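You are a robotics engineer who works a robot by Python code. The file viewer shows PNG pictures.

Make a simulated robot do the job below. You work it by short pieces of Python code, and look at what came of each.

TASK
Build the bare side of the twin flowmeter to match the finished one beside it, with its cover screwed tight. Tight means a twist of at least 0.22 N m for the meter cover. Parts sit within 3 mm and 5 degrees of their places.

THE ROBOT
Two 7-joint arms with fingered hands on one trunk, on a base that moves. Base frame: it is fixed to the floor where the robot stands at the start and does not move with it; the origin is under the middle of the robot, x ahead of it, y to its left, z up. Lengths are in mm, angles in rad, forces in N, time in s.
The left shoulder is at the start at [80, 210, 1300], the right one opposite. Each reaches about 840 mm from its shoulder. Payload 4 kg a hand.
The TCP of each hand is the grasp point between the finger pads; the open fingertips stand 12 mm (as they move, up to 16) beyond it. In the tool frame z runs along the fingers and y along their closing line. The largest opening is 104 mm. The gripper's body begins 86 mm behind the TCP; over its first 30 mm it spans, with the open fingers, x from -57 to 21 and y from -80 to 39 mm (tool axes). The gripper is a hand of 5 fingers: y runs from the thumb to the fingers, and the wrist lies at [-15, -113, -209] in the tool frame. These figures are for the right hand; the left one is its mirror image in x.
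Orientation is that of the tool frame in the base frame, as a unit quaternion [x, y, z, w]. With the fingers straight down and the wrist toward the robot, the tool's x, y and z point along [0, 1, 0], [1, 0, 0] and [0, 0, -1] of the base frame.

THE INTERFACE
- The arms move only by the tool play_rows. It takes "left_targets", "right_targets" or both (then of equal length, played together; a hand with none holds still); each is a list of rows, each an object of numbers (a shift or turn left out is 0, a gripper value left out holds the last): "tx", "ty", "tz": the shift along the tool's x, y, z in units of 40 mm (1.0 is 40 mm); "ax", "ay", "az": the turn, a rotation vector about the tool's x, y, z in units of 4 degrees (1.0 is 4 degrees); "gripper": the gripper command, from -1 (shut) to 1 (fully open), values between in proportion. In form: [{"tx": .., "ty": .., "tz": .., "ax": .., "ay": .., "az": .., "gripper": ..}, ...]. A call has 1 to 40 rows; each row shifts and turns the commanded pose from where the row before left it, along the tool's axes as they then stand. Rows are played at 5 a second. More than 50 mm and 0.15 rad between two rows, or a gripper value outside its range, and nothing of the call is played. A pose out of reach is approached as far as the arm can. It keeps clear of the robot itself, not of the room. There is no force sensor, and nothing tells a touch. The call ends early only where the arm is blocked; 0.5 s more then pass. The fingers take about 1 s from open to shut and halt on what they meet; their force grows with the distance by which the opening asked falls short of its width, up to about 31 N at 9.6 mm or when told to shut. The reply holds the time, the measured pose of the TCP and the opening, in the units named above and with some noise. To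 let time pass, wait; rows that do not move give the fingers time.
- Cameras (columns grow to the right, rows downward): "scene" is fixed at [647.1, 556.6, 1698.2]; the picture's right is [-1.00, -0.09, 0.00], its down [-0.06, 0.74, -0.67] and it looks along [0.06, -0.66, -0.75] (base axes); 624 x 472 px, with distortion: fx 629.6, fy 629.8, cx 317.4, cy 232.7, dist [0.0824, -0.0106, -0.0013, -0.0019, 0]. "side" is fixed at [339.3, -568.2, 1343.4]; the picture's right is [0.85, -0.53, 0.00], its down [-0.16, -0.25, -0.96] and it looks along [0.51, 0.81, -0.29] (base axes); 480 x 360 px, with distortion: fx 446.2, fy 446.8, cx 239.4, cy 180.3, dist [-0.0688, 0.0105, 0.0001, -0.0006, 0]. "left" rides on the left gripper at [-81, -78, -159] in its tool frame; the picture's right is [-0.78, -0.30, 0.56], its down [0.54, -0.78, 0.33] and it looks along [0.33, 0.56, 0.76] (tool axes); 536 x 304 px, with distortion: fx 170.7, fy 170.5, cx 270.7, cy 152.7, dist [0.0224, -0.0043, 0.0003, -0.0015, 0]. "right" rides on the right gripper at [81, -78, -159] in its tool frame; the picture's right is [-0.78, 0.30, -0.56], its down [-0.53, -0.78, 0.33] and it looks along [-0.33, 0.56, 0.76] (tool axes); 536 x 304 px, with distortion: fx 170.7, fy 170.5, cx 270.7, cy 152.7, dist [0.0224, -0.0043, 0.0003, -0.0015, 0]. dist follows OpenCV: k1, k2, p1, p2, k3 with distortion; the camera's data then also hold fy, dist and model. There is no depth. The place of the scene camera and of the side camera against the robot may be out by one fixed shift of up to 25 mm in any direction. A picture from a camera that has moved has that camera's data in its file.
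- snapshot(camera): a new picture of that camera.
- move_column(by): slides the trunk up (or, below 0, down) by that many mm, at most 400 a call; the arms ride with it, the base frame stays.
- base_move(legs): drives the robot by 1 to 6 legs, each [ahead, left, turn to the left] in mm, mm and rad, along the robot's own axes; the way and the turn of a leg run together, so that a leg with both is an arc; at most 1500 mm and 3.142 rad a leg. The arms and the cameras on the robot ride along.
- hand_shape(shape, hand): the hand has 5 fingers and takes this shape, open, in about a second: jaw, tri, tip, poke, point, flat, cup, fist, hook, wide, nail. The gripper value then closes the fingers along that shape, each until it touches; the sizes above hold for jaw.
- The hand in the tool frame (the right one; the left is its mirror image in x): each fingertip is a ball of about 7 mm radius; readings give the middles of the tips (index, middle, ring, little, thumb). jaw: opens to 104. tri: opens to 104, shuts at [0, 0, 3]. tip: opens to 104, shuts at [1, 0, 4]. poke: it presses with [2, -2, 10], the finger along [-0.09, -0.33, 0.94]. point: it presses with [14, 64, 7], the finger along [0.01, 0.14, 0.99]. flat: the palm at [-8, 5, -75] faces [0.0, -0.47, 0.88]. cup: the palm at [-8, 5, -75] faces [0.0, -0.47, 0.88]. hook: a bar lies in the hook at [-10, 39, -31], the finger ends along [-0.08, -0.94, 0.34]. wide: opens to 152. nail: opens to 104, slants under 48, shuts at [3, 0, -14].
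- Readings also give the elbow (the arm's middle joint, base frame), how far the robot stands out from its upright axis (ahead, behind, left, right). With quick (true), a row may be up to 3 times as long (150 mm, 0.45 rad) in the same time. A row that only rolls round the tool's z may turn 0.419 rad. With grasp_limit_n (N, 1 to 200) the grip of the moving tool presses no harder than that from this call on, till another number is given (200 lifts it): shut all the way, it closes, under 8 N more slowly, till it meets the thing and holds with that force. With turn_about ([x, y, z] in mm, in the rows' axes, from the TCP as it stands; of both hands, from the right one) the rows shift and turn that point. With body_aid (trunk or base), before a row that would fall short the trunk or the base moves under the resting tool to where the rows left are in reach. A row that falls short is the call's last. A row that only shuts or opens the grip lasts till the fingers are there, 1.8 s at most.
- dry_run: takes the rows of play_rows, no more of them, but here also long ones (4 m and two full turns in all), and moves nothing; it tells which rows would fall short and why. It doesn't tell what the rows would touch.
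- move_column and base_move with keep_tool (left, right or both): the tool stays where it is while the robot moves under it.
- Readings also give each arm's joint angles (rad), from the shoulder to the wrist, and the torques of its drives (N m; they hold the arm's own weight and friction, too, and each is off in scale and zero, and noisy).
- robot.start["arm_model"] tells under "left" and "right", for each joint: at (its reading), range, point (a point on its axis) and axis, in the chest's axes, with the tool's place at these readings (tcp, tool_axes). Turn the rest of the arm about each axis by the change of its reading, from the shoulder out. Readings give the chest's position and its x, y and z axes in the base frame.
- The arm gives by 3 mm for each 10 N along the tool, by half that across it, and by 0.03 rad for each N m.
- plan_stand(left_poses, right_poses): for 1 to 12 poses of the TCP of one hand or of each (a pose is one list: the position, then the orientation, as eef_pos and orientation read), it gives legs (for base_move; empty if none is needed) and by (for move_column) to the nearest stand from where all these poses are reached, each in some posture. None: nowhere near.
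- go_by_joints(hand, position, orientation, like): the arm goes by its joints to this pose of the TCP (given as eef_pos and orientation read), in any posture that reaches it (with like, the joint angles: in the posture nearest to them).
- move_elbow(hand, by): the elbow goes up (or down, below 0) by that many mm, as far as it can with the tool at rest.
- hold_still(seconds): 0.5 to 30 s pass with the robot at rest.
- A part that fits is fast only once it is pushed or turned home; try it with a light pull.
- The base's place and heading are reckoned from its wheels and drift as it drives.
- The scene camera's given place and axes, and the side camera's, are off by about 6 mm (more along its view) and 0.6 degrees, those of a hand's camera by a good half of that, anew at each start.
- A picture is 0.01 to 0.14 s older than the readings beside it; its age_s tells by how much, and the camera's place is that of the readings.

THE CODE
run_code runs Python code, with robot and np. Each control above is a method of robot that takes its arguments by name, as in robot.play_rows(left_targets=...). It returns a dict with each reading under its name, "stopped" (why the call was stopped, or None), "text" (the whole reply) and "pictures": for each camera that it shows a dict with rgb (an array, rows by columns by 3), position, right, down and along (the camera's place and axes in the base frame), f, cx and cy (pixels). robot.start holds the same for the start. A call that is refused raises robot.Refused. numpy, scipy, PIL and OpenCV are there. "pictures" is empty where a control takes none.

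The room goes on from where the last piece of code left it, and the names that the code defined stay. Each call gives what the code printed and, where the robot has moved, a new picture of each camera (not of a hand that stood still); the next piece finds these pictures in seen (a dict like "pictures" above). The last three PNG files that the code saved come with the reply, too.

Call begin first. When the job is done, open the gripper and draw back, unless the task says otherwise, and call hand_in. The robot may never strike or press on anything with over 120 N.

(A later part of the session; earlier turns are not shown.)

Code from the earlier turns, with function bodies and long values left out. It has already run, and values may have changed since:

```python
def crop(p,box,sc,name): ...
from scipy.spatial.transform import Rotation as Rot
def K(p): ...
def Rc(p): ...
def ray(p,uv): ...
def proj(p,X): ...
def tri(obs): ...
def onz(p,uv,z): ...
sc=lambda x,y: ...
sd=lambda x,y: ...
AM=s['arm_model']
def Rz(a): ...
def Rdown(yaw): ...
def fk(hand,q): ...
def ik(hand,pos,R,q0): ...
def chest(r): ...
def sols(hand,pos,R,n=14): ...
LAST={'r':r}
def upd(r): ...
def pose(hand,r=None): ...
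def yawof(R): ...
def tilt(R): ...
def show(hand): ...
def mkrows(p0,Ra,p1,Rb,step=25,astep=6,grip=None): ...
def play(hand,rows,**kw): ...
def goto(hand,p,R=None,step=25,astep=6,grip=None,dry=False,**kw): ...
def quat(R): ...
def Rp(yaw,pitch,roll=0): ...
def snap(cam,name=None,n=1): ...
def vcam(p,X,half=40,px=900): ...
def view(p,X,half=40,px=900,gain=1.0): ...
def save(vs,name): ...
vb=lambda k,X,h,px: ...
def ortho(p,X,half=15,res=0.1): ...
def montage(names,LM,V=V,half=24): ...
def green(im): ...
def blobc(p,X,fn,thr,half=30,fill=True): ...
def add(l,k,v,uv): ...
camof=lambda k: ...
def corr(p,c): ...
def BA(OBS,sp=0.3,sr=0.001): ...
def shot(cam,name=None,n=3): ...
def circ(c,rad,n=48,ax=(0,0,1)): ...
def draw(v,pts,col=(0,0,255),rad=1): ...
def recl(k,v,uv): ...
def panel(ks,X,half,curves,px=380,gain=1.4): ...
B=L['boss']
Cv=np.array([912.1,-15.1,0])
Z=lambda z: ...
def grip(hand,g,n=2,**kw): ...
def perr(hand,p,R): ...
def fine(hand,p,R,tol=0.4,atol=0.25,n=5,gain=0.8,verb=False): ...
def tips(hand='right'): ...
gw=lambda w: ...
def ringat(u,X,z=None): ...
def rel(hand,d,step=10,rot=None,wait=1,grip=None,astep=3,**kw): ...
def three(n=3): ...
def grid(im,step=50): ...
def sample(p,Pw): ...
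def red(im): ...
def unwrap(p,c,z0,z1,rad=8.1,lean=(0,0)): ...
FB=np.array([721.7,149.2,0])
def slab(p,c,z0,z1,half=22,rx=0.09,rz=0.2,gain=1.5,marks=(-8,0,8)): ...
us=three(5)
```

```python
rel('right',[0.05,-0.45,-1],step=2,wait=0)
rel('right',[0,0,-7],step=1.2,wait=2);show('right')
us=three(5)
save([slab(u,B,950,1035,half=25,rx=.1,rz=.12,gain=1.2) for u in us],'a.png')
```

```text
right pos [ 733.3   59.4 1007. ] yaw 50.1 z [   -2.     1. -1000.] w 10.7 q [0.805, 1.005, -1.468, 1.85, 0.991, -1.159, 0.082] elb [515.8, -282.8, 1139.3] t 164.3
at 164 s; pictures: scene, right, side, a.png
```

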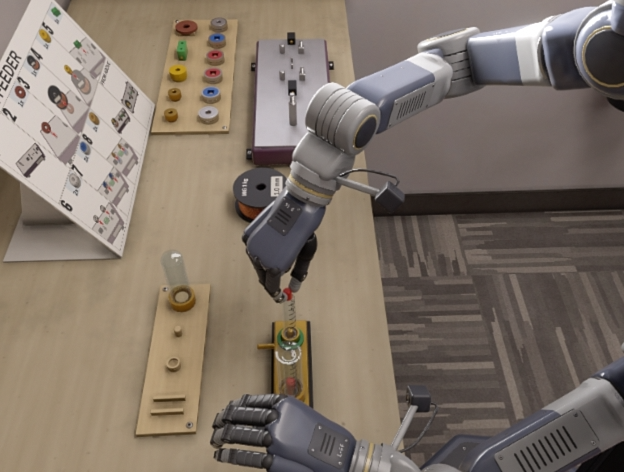

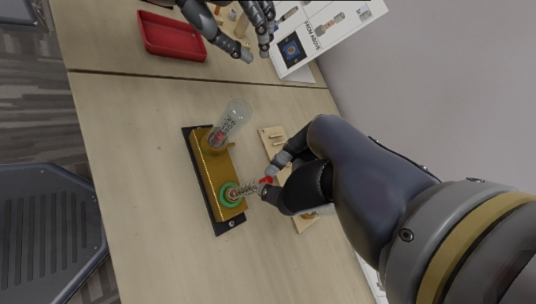

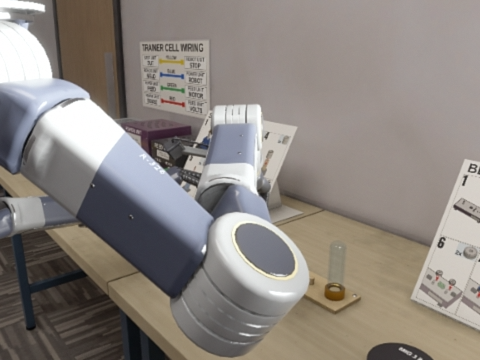

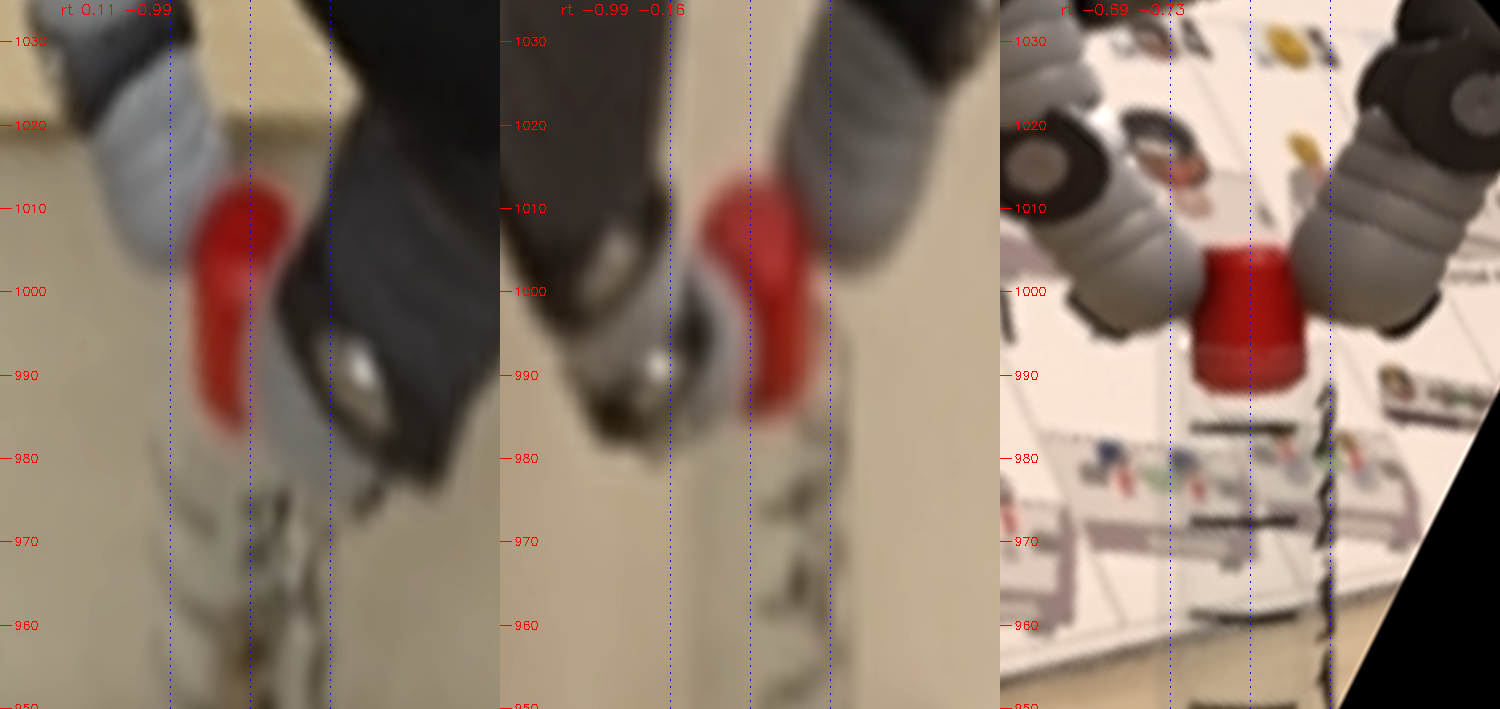

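```python
grip('right',gw(26),4);show('right')
rel('right',[0,0,50],step=10)
goto('left',[750,258,975],Rp(-14,48),step=15,astep=4);show('left')
us=three(5)
save([slab(u,B,880,1020,half=25,rx=.1,rz=.2,gain=1.2) for u in us],'a.png')
save([slab(us[2],B,880,1020,half=25,rx=.1,rz=.15,gain=1.2),slab(us[2],FB,880,1020,half=25,rx=.1,rz=.15,gain=1.2)],'b.png')
```

```text
right pos [ 733.3   59.4 1007.1] yaw 50.1 z [   -2.     1. -1000.] w 27.1 q [0.805, 1.005, -1.468, 1.85, 0.991, -1.159, 0.082] elb [515.8, -282.8, 1139.3] t 166.3
left pos [753.  257.5 975. ] yaw -14.0 z [ 723. -176. -668.] w 8.5 q [1.182, -0.592, -0.677, 1.887, 1.248, -0.771, -1.709] elb [275.5, 171.9, 1056.7] t 169.7
at 170 s; pictures: scene, right, left, side, a.png, b.png
```

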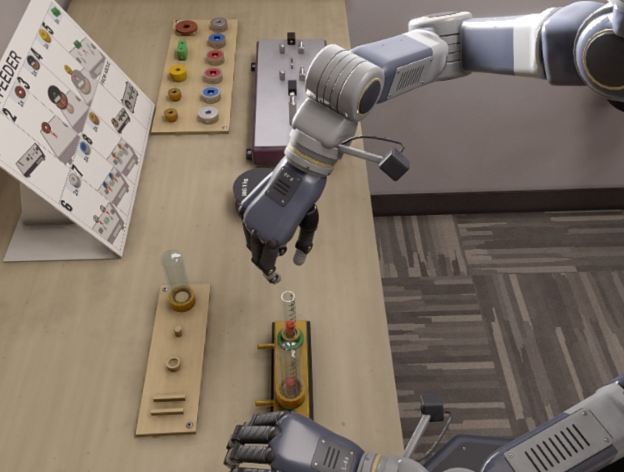

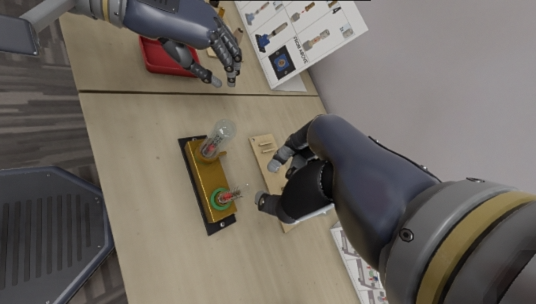

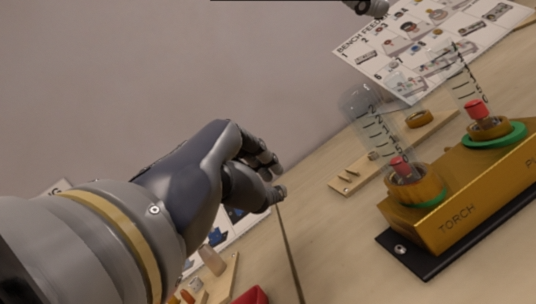

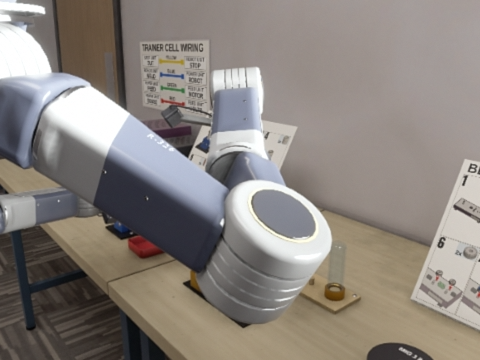

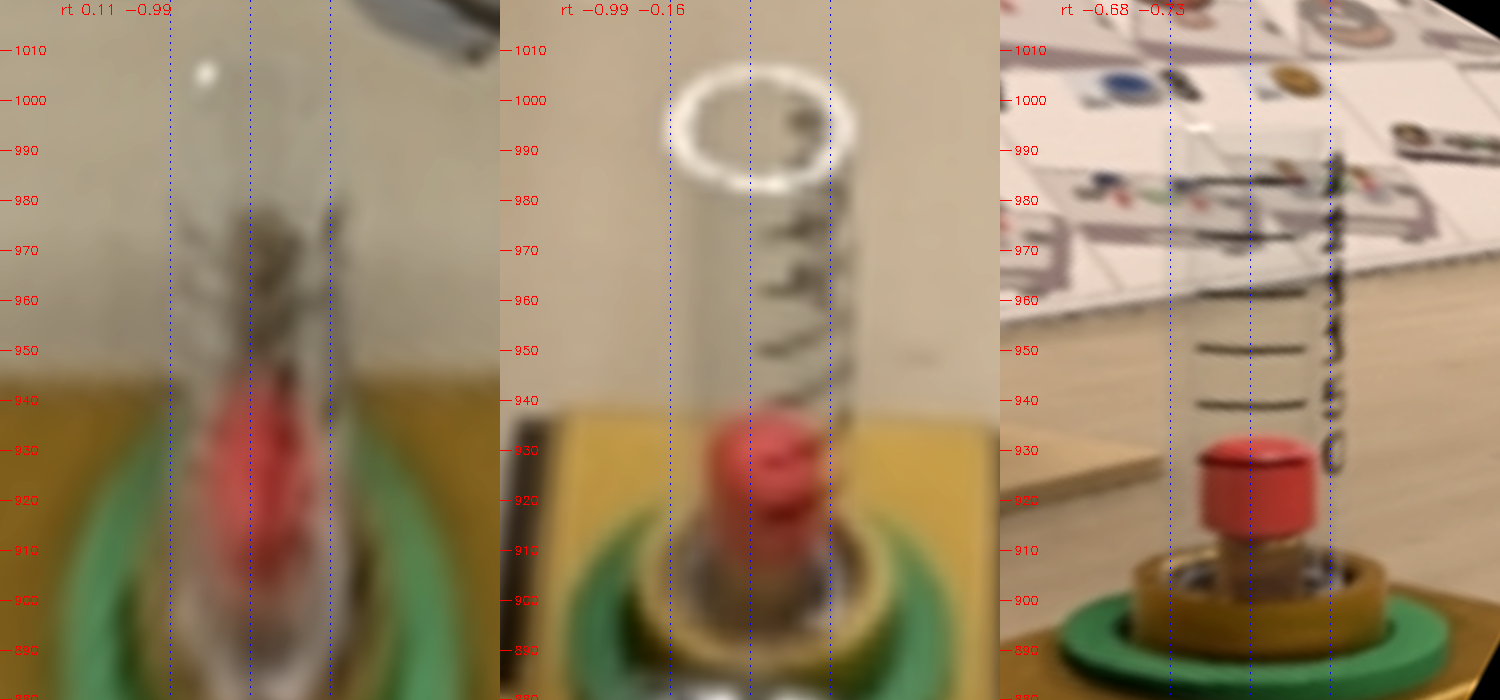

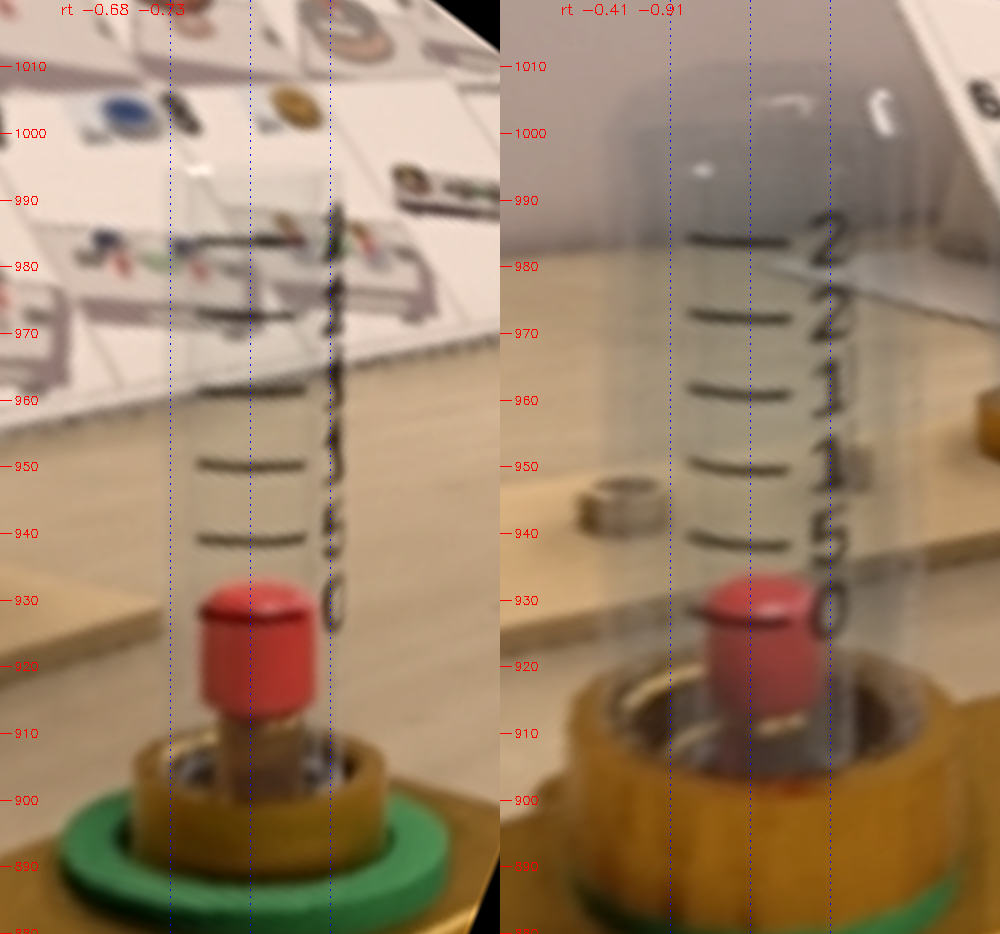

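```python
Ry=Rdown(55);cp=Cv-Ry@[0,0.8,0]
goto('right',cp+Z(1055),Ry,step=20)
upd(robot.hand_shape(shape='tri',hand='right'))
grip('right',gw(48),3,grasp_limit_n=200)
goto('right',cp+Z(995),Ry,step=10);play('right',[dict(tx=0.0)]);show('right');print(LAST['r']['right_fingertips'])
us=three(3)
save([slab(u,Cv,850,1010,half=45,rx=.18,rz=.2,gain=1.2,marks=(-15.5,0,15.5)) for u in us],'a.png')
```

```text
right pos [910.8 -15.2 995.7] yaw 55.1 z [    4.     5. -1000.] w 47.0 q [0.527, 1.164, -1.19, 0.998, 1.41, -1.108, -0.672] elb [582.9, -241.1, 1172.5] t 177.7
[[7.2, 30.0, 3.9], [-8.9, 31.2, 4.8], [-24.7, -6.9, -54.1], [-35.7, -8.9, -62.2], [0.0, -31.4, 3.6]]
at 178 s; pictures: scene, right, side, a.png
```

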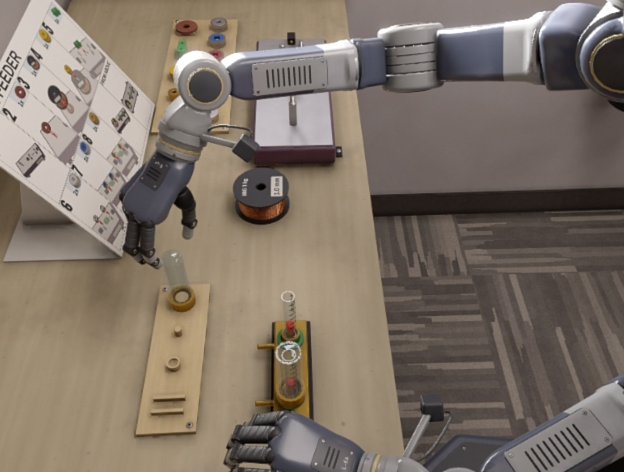

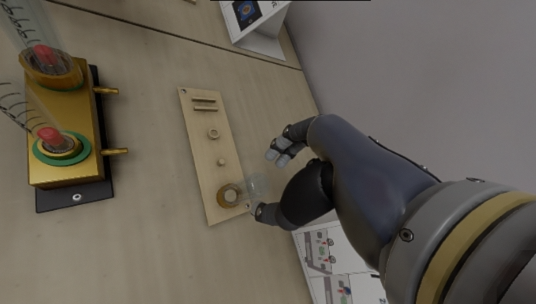

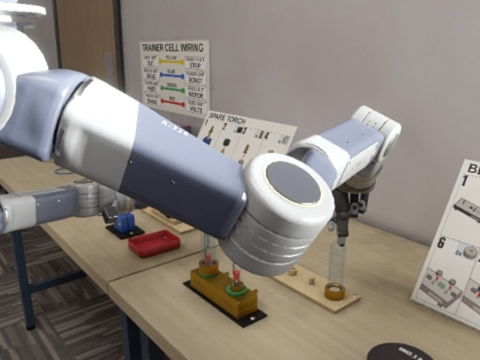

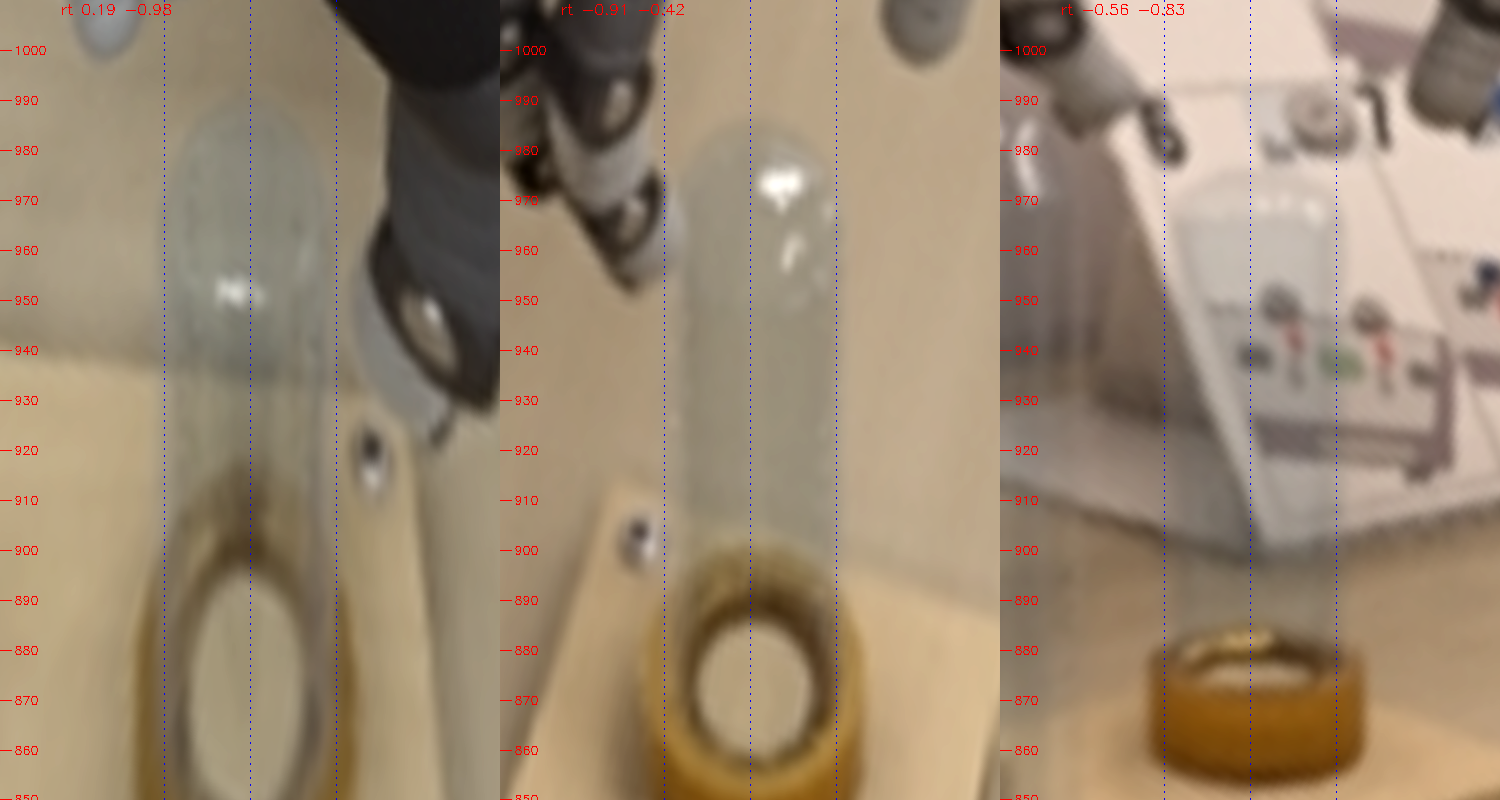

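```python
rel('right',[0.8,0,-33.5],step=6);show('right')
us=three(3);t=tips()
save([panel(us,Cv+Z(958),45,[circ(Cv+Z(958),15.5,24),t],520,1.3)],'a.png')
```

```text
right pos [908.6 -14.7 960.8] yaw 55.1 z [    4.     5. -1000.] w 47.0 q [0.515, 1.112, -1.213, 0.948, 1.41, -1.047, -0.728] elb [577.3, -233.1, 1160.2] t 179.4
at 179 s; pictures: scene, right, side, a.png
```

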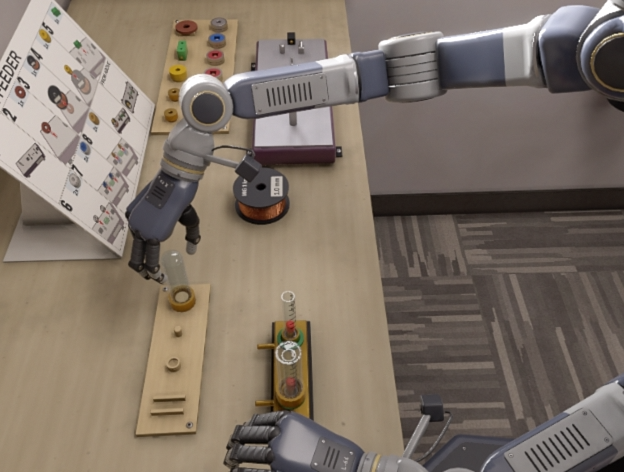

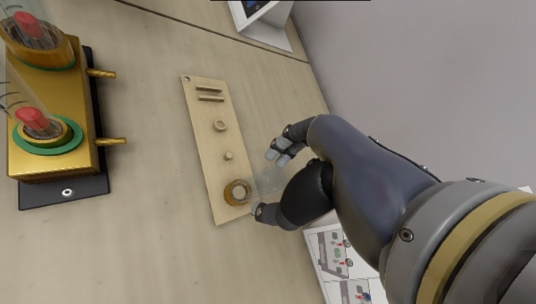

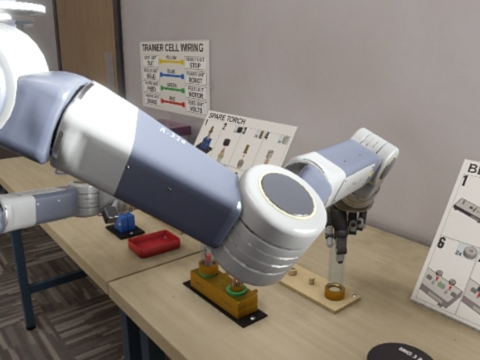

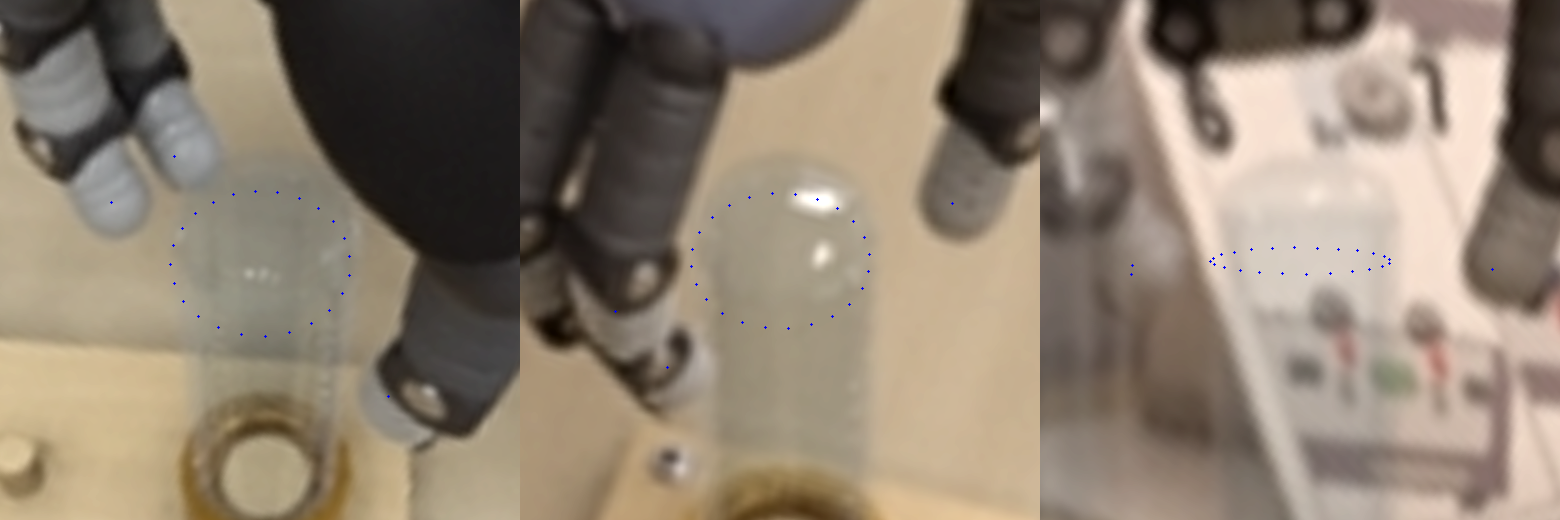

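```python
rel('right',[2.3,-0.9,0.5],step=6);show('right')
r=grip('right',-1,3,grasp_limit_n=6);print(r['right_width'],r['right_fingertips'])
r=play('right',[dict(gripper=-1.0),dict(tx=0.0)],grasp_limit_n=14);print(r['right_width'],r['right_fingertips'])
us=three(3);t=tips()
save([slab(u,Cv,850,1010,half=45,rx=.18,rz=.2,gain=1.2,marks=(-15.5,0,15.5)) for u in us],'a.png')
```

```text
right pos [913.7 -17.5 961.5] yaw 55.1 z [    4.     5. -1000.] w 47.0 q [0.508, 1.119, -1.206, 0.929, 1.417, -1.052, -0.74] elb [576.1, -234.0, 1162.3] t 180.0
26.2 [[10.1, 20.6, 4.3], [-8.9, 20.2, 4.1], [-25.0, -7.3, -61.2], [-35.8, -7.1, -66.3], [-0.3, -23.1, 3.7]]
25.5 [[8.7, 19.6, 4.3], [-9.3, 19.4, 3.8], [-24.7, -5.2, -63.4], [-36.1, -5.8, -68.9], [-0.4, -19.8, 2.4]]
at 183 s; pictures: scene, right, side, a.png
```

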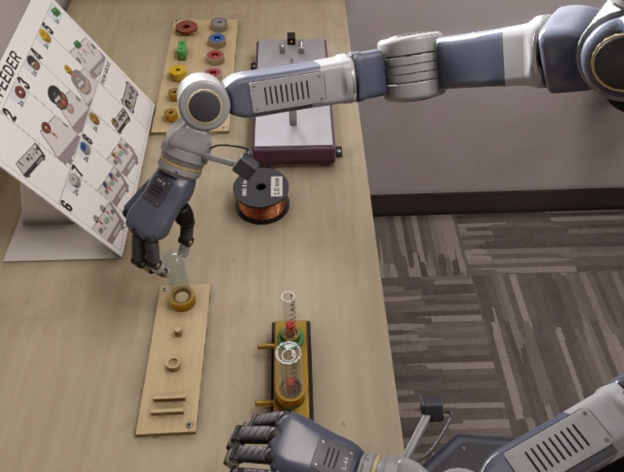

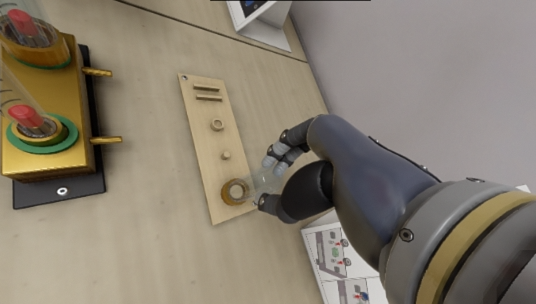

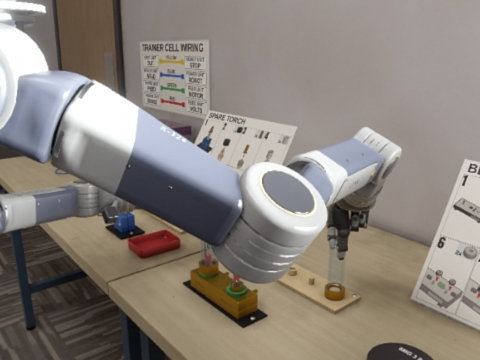

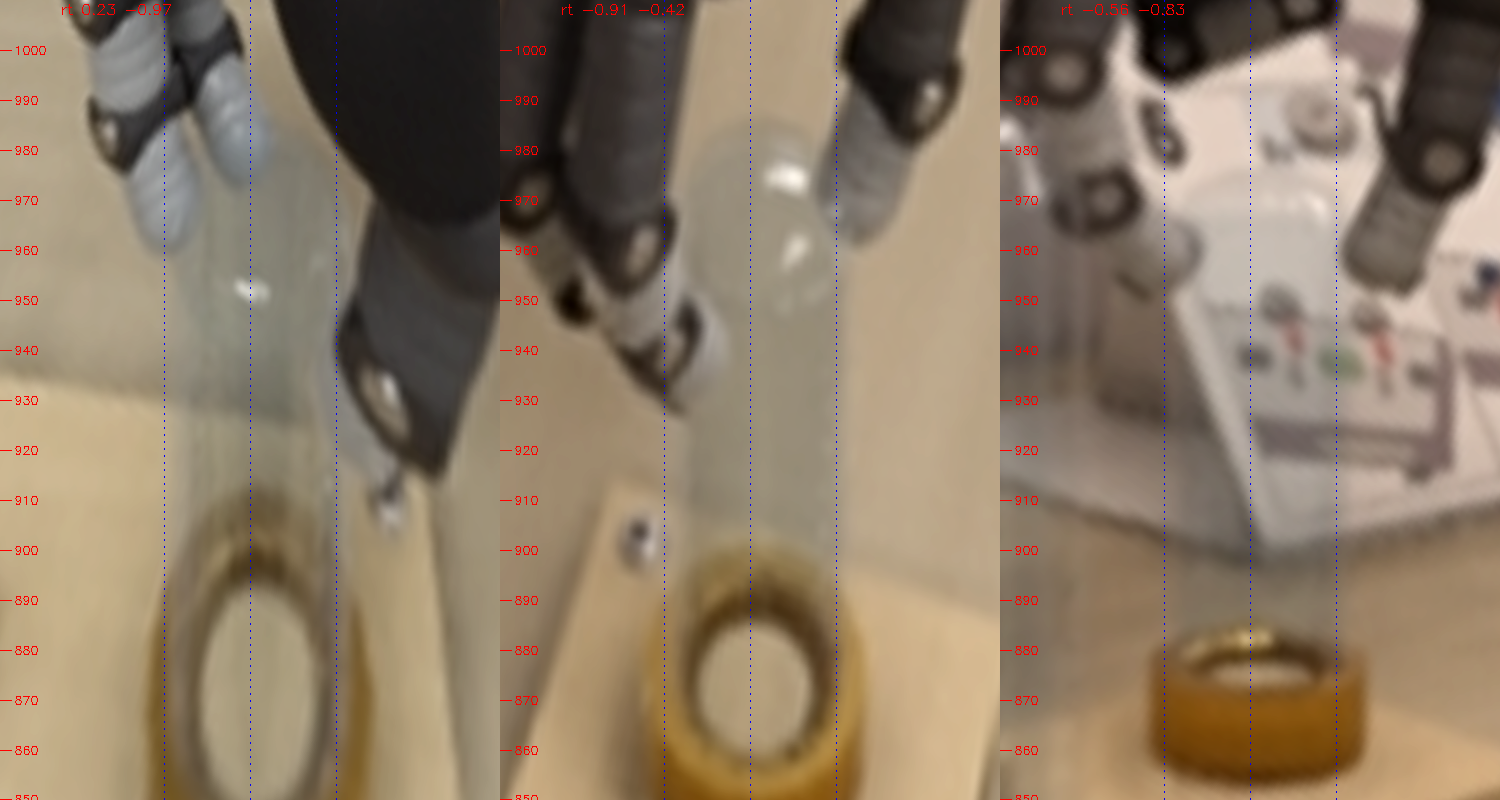

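```python
rel('right',[0,0,24],step=4,wait=0)
rel('right',[0,0,136],step=15,wait=1);show('right')
goto('right',[B[0],B[1],1120],Rdown(55),step=15);play('right',[dict(tx=0.0)]);show('right');print(LAST['r']['right_fingertips'])
us=three(3)
save([slab(u,B,960,1140,half=35,rx=.14,rz=.22,gain=1.2,marks=(-19.5,0,19.5)) for u in us],'a.png')
```

```text
right pos [ 912.2  -15.5 1120.3] yaw 55.2 z [    2.     6. -1000.] w 25.1 q [0.517, 1.388, -1.107, 1.033, 1.496, -1.297, -0.552] elb [599.9, -249.1, 1236.5] t 186.4
right pos [ 734.2   58.9 1121.2] yaw 55.0 z [   -1.    -2. -1000.] w 25.0 q [0.717, 1.292, -1.23, 1.859, 1.323, -1.325, 0.087] elb [558.2, -290.2, 1214.9] t 189.6
[[9.5, 18.4, 4.1], [-9.3, 19.4, 3.8], [-24.9, -4.7, -65.0], [-37.7, -6.6, -69.3], [-0.2, -20.1, 3.1]]
at 190 s; pictures: scene, right, side, a.png
```

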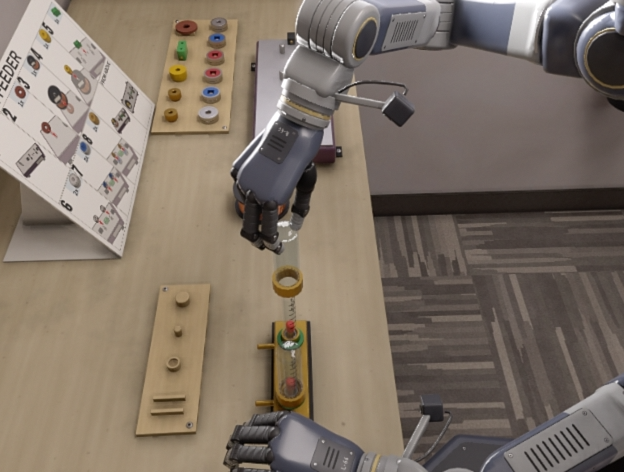

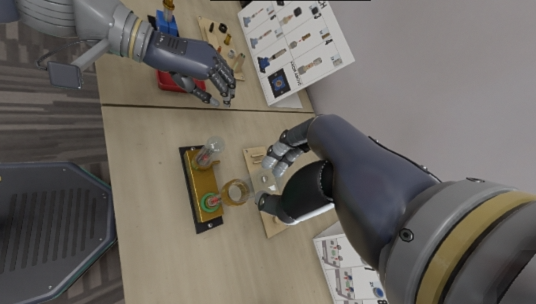

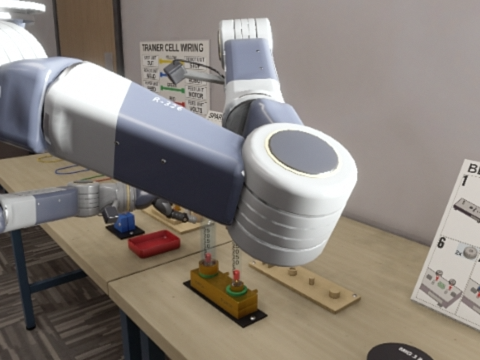

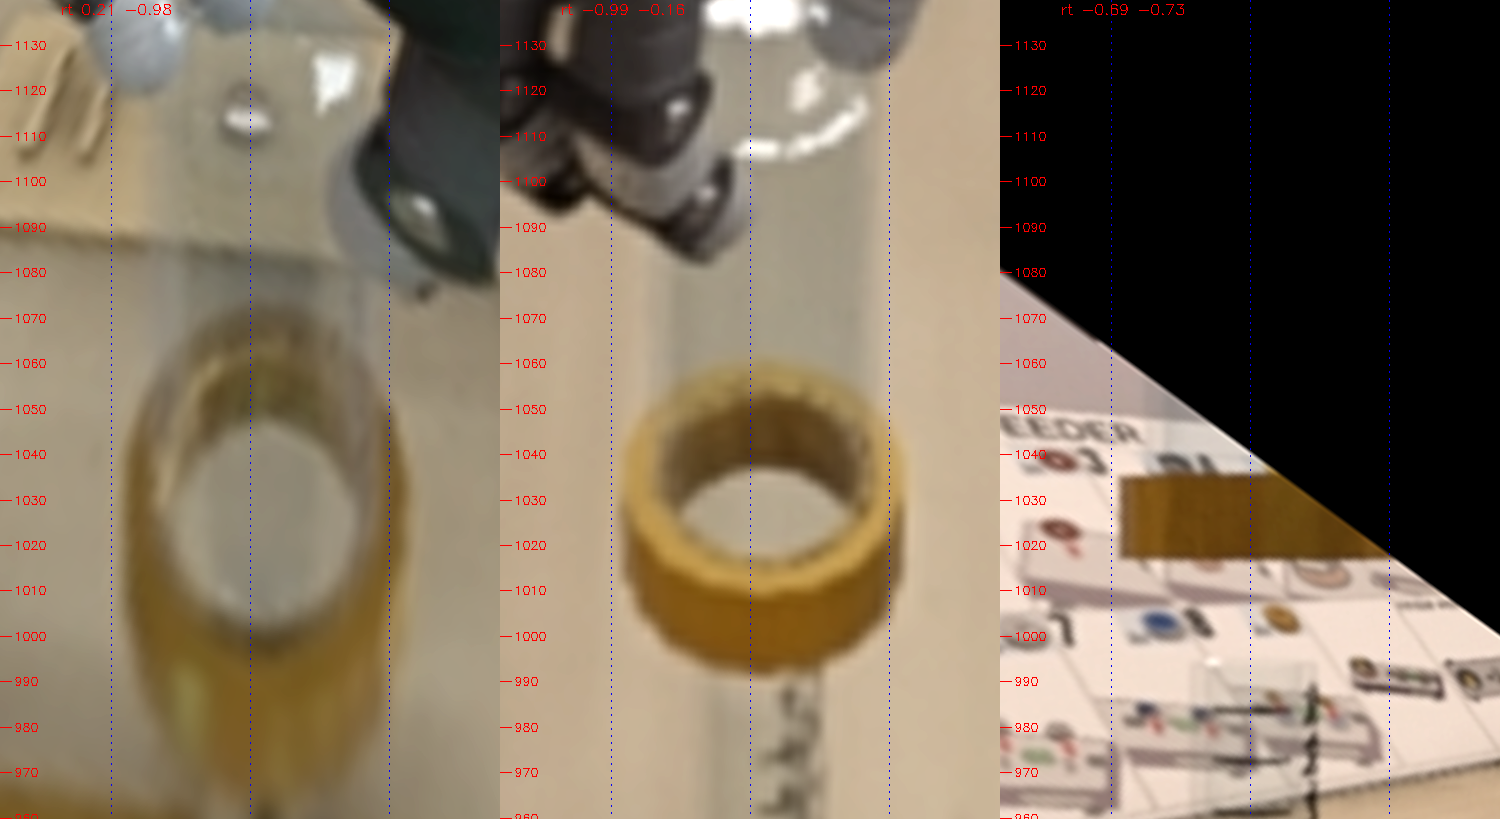

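```python
rel('right',[0.5,0.8,-42],step=6);show('right')
us=three(2)
save([slab(u,B,940,1100,half=35,rx=.14,rz=.22,gain=1.2,marks=(-19.5,0,19.5)) for u in us],'a.png')
```

```text
right pos [ 733.9   60.7 1079.9] yaw 55.0 z [   -1.    -2. -1000.] w 25.0 q [0.744, 1.194, -1.314, 1.857, 1.229, -1.262, 0.051] elb [544.4, -288.7, 1185.2] t 191.6
at 192 s; pictures: scene, right, side, a.png
```

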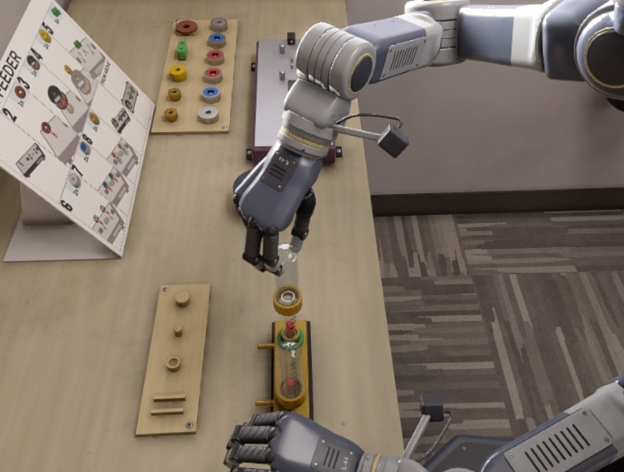

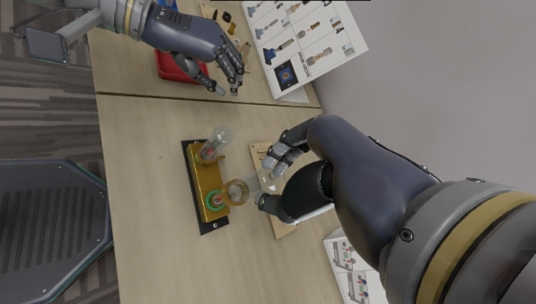

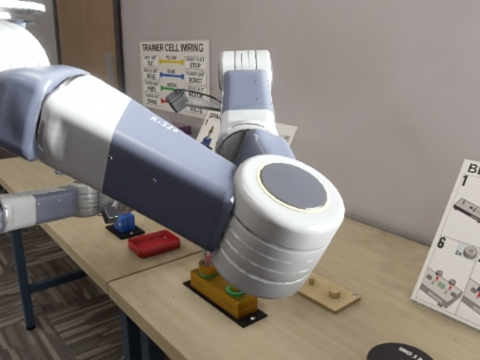

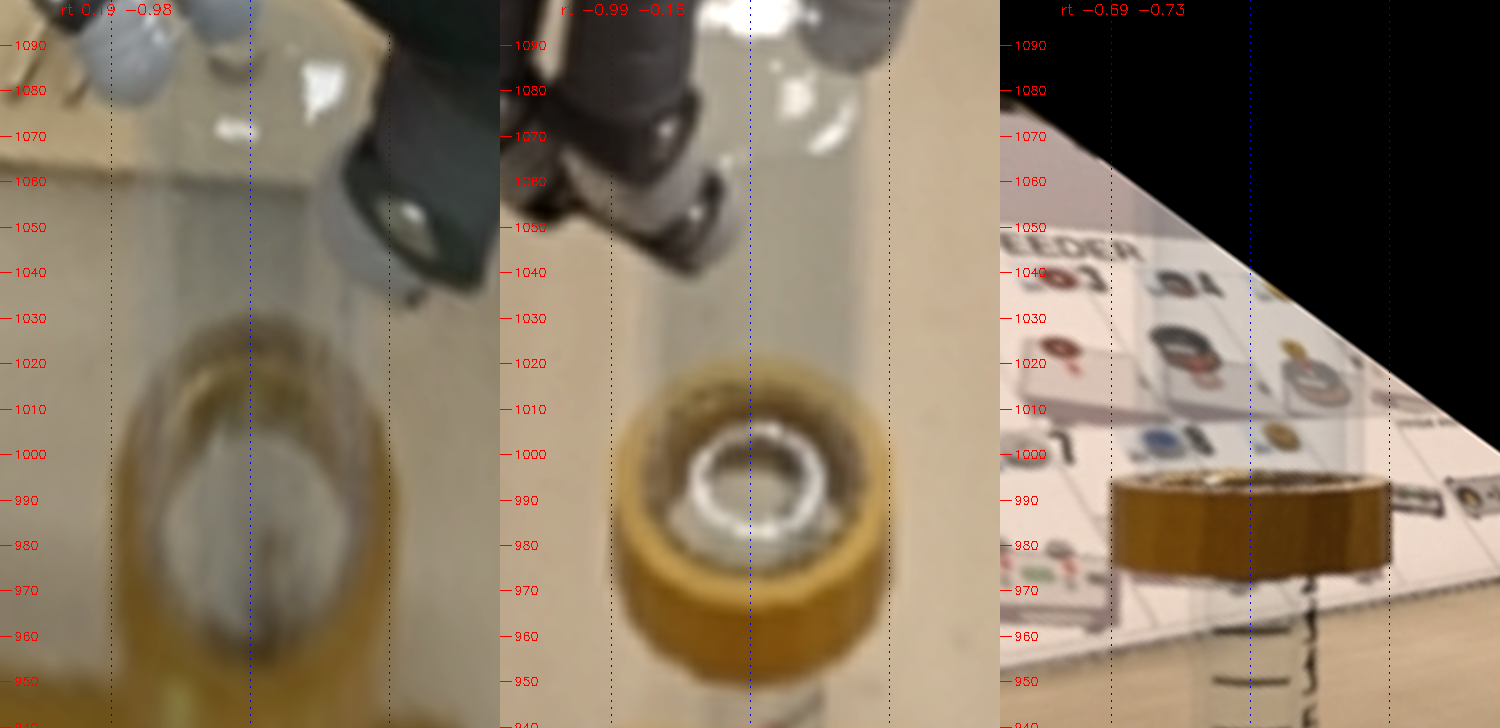

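```python
rel('right',[-0.3,-0.2,-62],step=6,wait=2);show('right')
us=three(5)
save([slab(u,B,870,1045,half=25,rx=.1,rz=.2,gain=1.3,marks=(-19.5,0,19.5)) for u in us],'a.png')
```

```text
right pos [ 735.    58.2 1020. ] yaw 55.0 z [    0.     0. -1000.] w 24.2 q [0.794, 1.075, -1.447, 1.831, 1.115, -1.154, -0.01] elb [529.1, -290.2, 1150.3] t 194.3
at 194 s; pictures: scene, right, side, a.png
```

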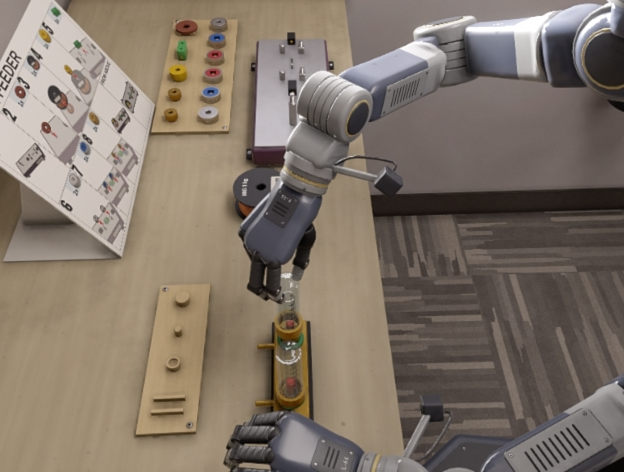

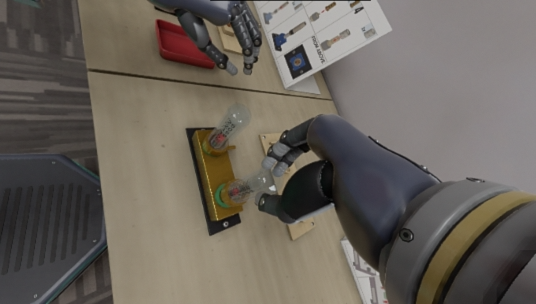

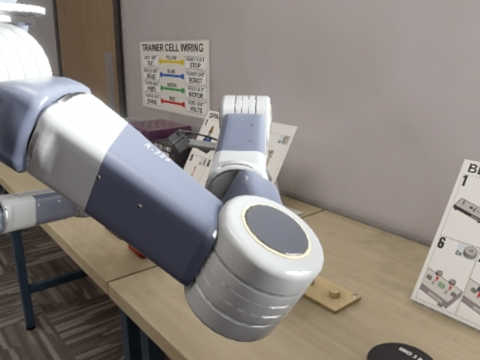

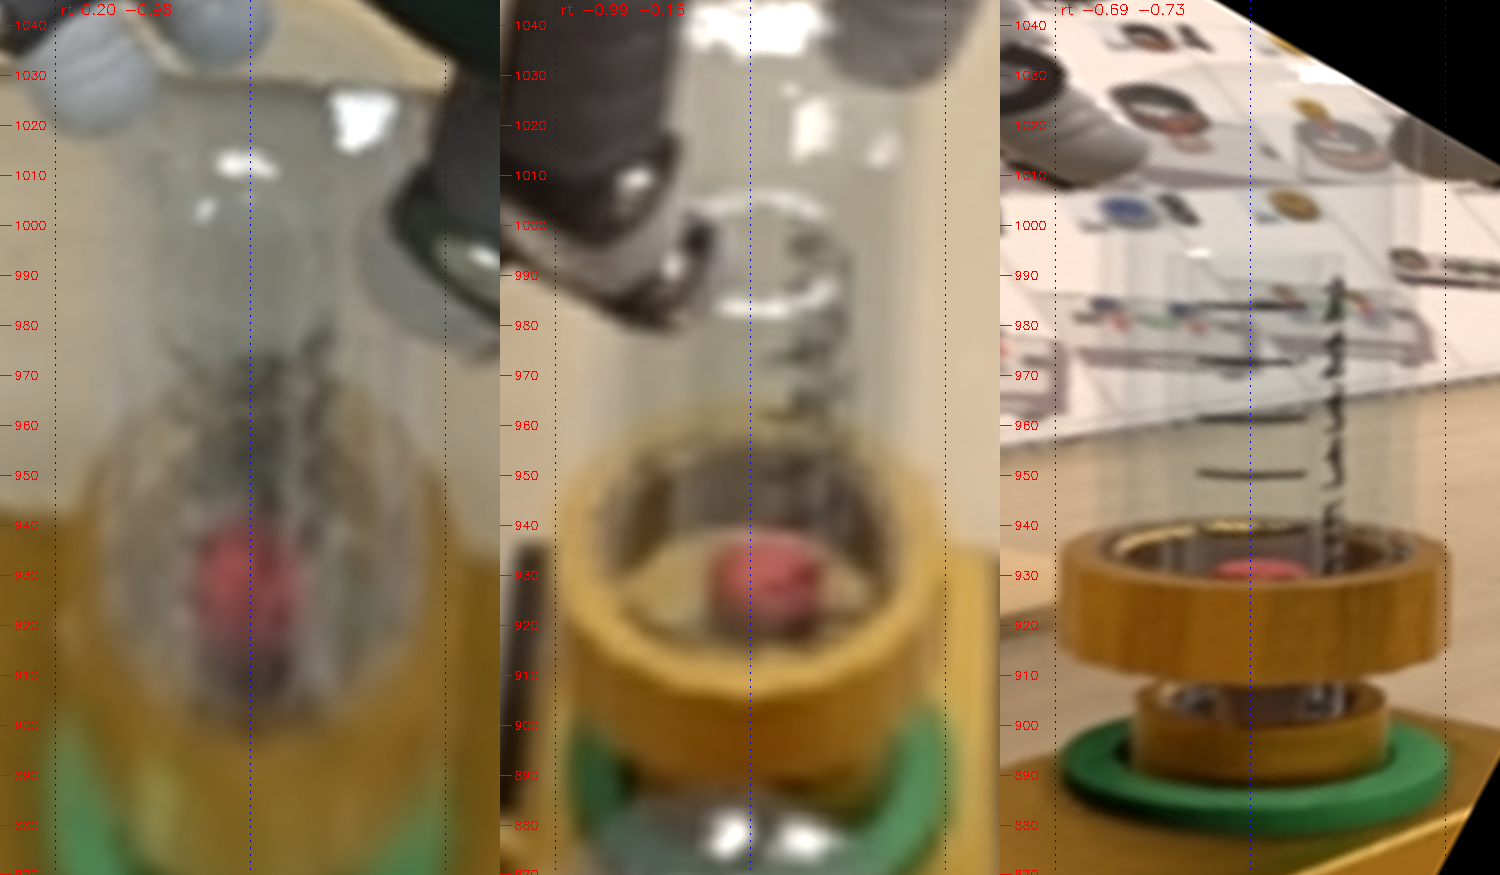

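```python
rel('right',[-1.1,0.6,-7],step=2,wait=2);show('right')
us=three(5)
save([slab(u,B,870,970,half=25,rx=.1,rz=.15,gain=1.4,marks=(-19.5,0,19.5)) for u in us],'a.png')
```

```text
right pos [ 733.4   58.9 1010.7] yaw 55.0 z [   -1.    -2. -1000.] w 24.1 q [0.799, 1.056, -1.466, 1.827, 1.096, -1.14, -0.016] elb [521.2, -289.0, 1151.0] t 195.6
at 196 s; pictures: scene, right, side, a.png
```

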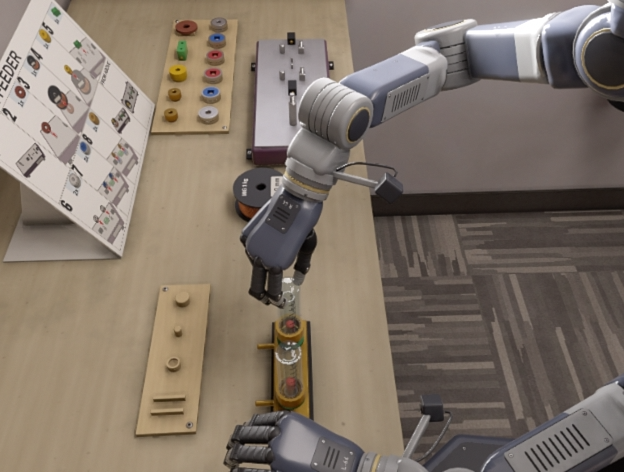

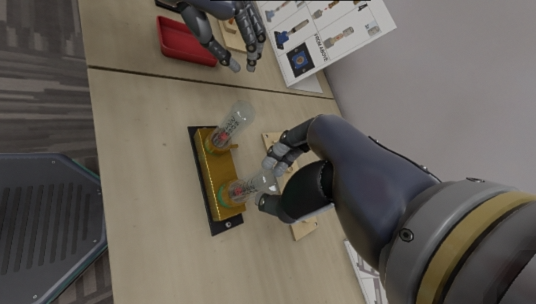

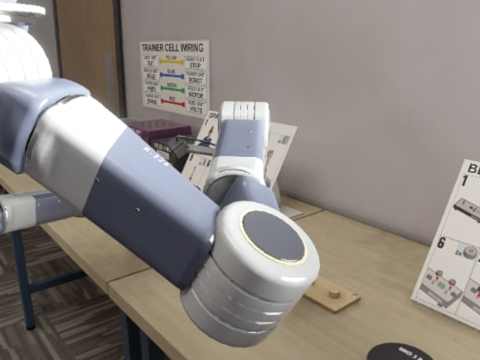

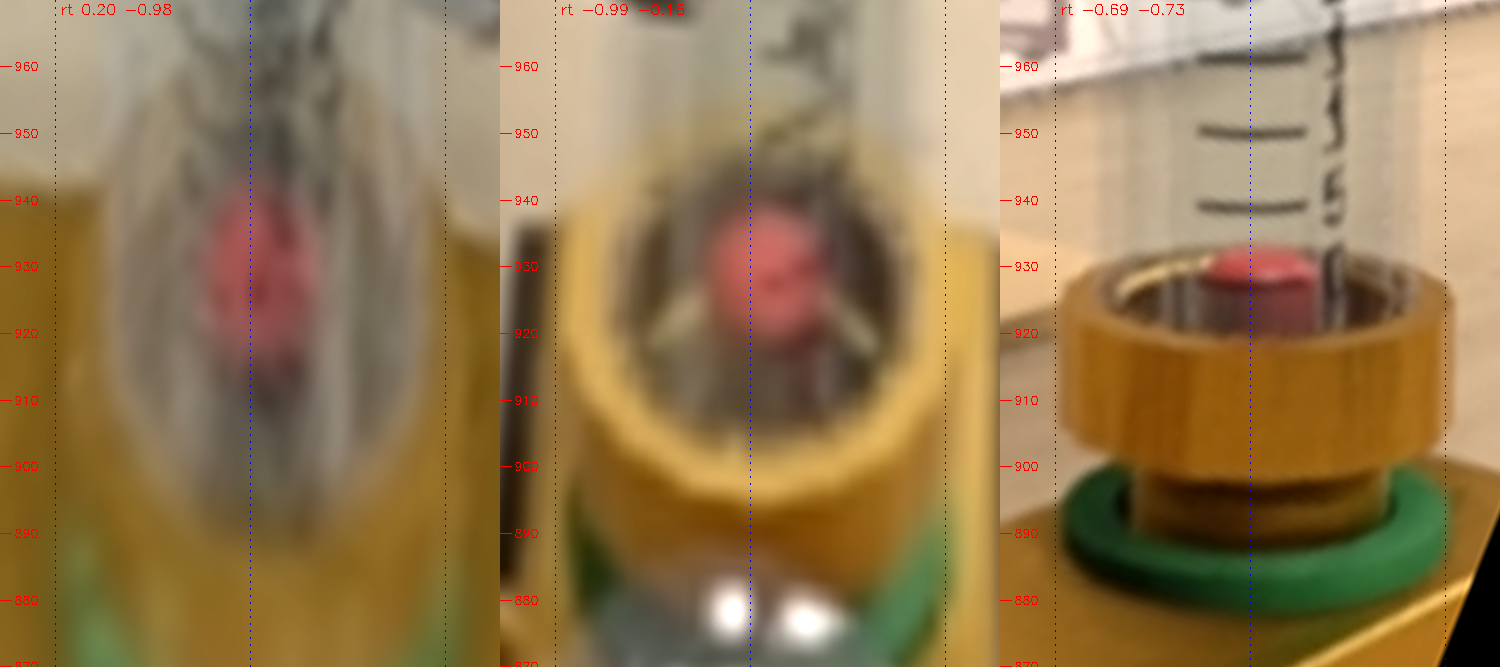

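```python
def jac(q,hand='right'):
    m=AM[hand];R=np.eye(3);t=np.zeros(3);ax=[];pt=[]
    for i in range(7):
        a=np.array(m['axis'][i]);a=a/np.linalg.norm(a);p=np.array(m['point'][i])
        ax.append(R@a);pt.append(R@p+t)
        Ri=Rot.from_rotvec(a*(q[i]-m['at'][i])).as_matrix();t=R@(p-Ri@p)+t;R=R@Ri
    tcp=R@np.array(m['tcp'])+t
    return np.array([np.r_[np.cross(a,tcp-p)/1000,a] for a,p in zip(ax,pt)])
def tau(n=4):
    ts=[]
    for i in range(n):
        r=upd(robot.hold_still(seconds=0.5));ts.append(r['right_joint torques'])
    return np.mean(ts,0),np.std(ts,0)
def wrench(dt,q=None):
    q=LAST['r']['right_joint angles'] if q is None else q
    w=1/np.array([.3,.3,.3,.3,.1,.1,.03]);return np.linalg.lstsq(jac(q)*w[:,None],dt*w,rcond=None)[0]
def nutz(u):
    im=slab(u,B,895,940,half=25,rx=.25,rz=.1,gain=1,marks=()).astype(float)
    c=im[:,150:175].mean(1);b=c[:,2]/c.sum(1)
    return c
t0,sd0=tau(6);print(t0,sd0)
def fkp(): return fk('right',LAST['r']['right_joint angles'])[0]
ims=[]
for i in range(4):
    rel('right',[0,0,-2],step=1);t,sdv=tau(2);print(fkp(),t-t0,wrench(t-t0))
    ims.append(slab(shot('left',n=2),B,875,945,half=23,rx=.12,rz=.12,gain=1.4,marks=(0,)))
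save(ims,'a.png')
```

```text
[ 0.61  7.8   5.14  3.33  0.05  0.74 -0.03] [0.11 0.12 0.09 0.12 0.02 0.02 0.02]
[ 452.68  -62.92 -285.89] [ 0.21  0.02 -0.08 -0.02 -0.02  0.02  0.01] [-0.48 -0.6  -0.36  0.16 -0.14 -0.05]
[ 452.2   -63.53 -290.23] [ 0.   -0.06 -0.19 -0.02 -0.   -0.    0.01] [-0.27  0.03 -0.53  0.04 -0.08 -0.05]
[ 453.05  -62.73 -291.76] [-0.04 -0.05 -0.2   0.    0.02  0.06 -0.  ] [-0.14  0.11 -0.57  0.08 -0.08 -0.01]
[ 453.53  -63.71 -294.38] [ 0.04 -0.02  0.19  0.21 -0.01  0.05 -0.01] [-0.58 -0.25  0.43  0.05 -0.13 -0.04]
at 206 s; pictures: scene, right, side, a.png
```

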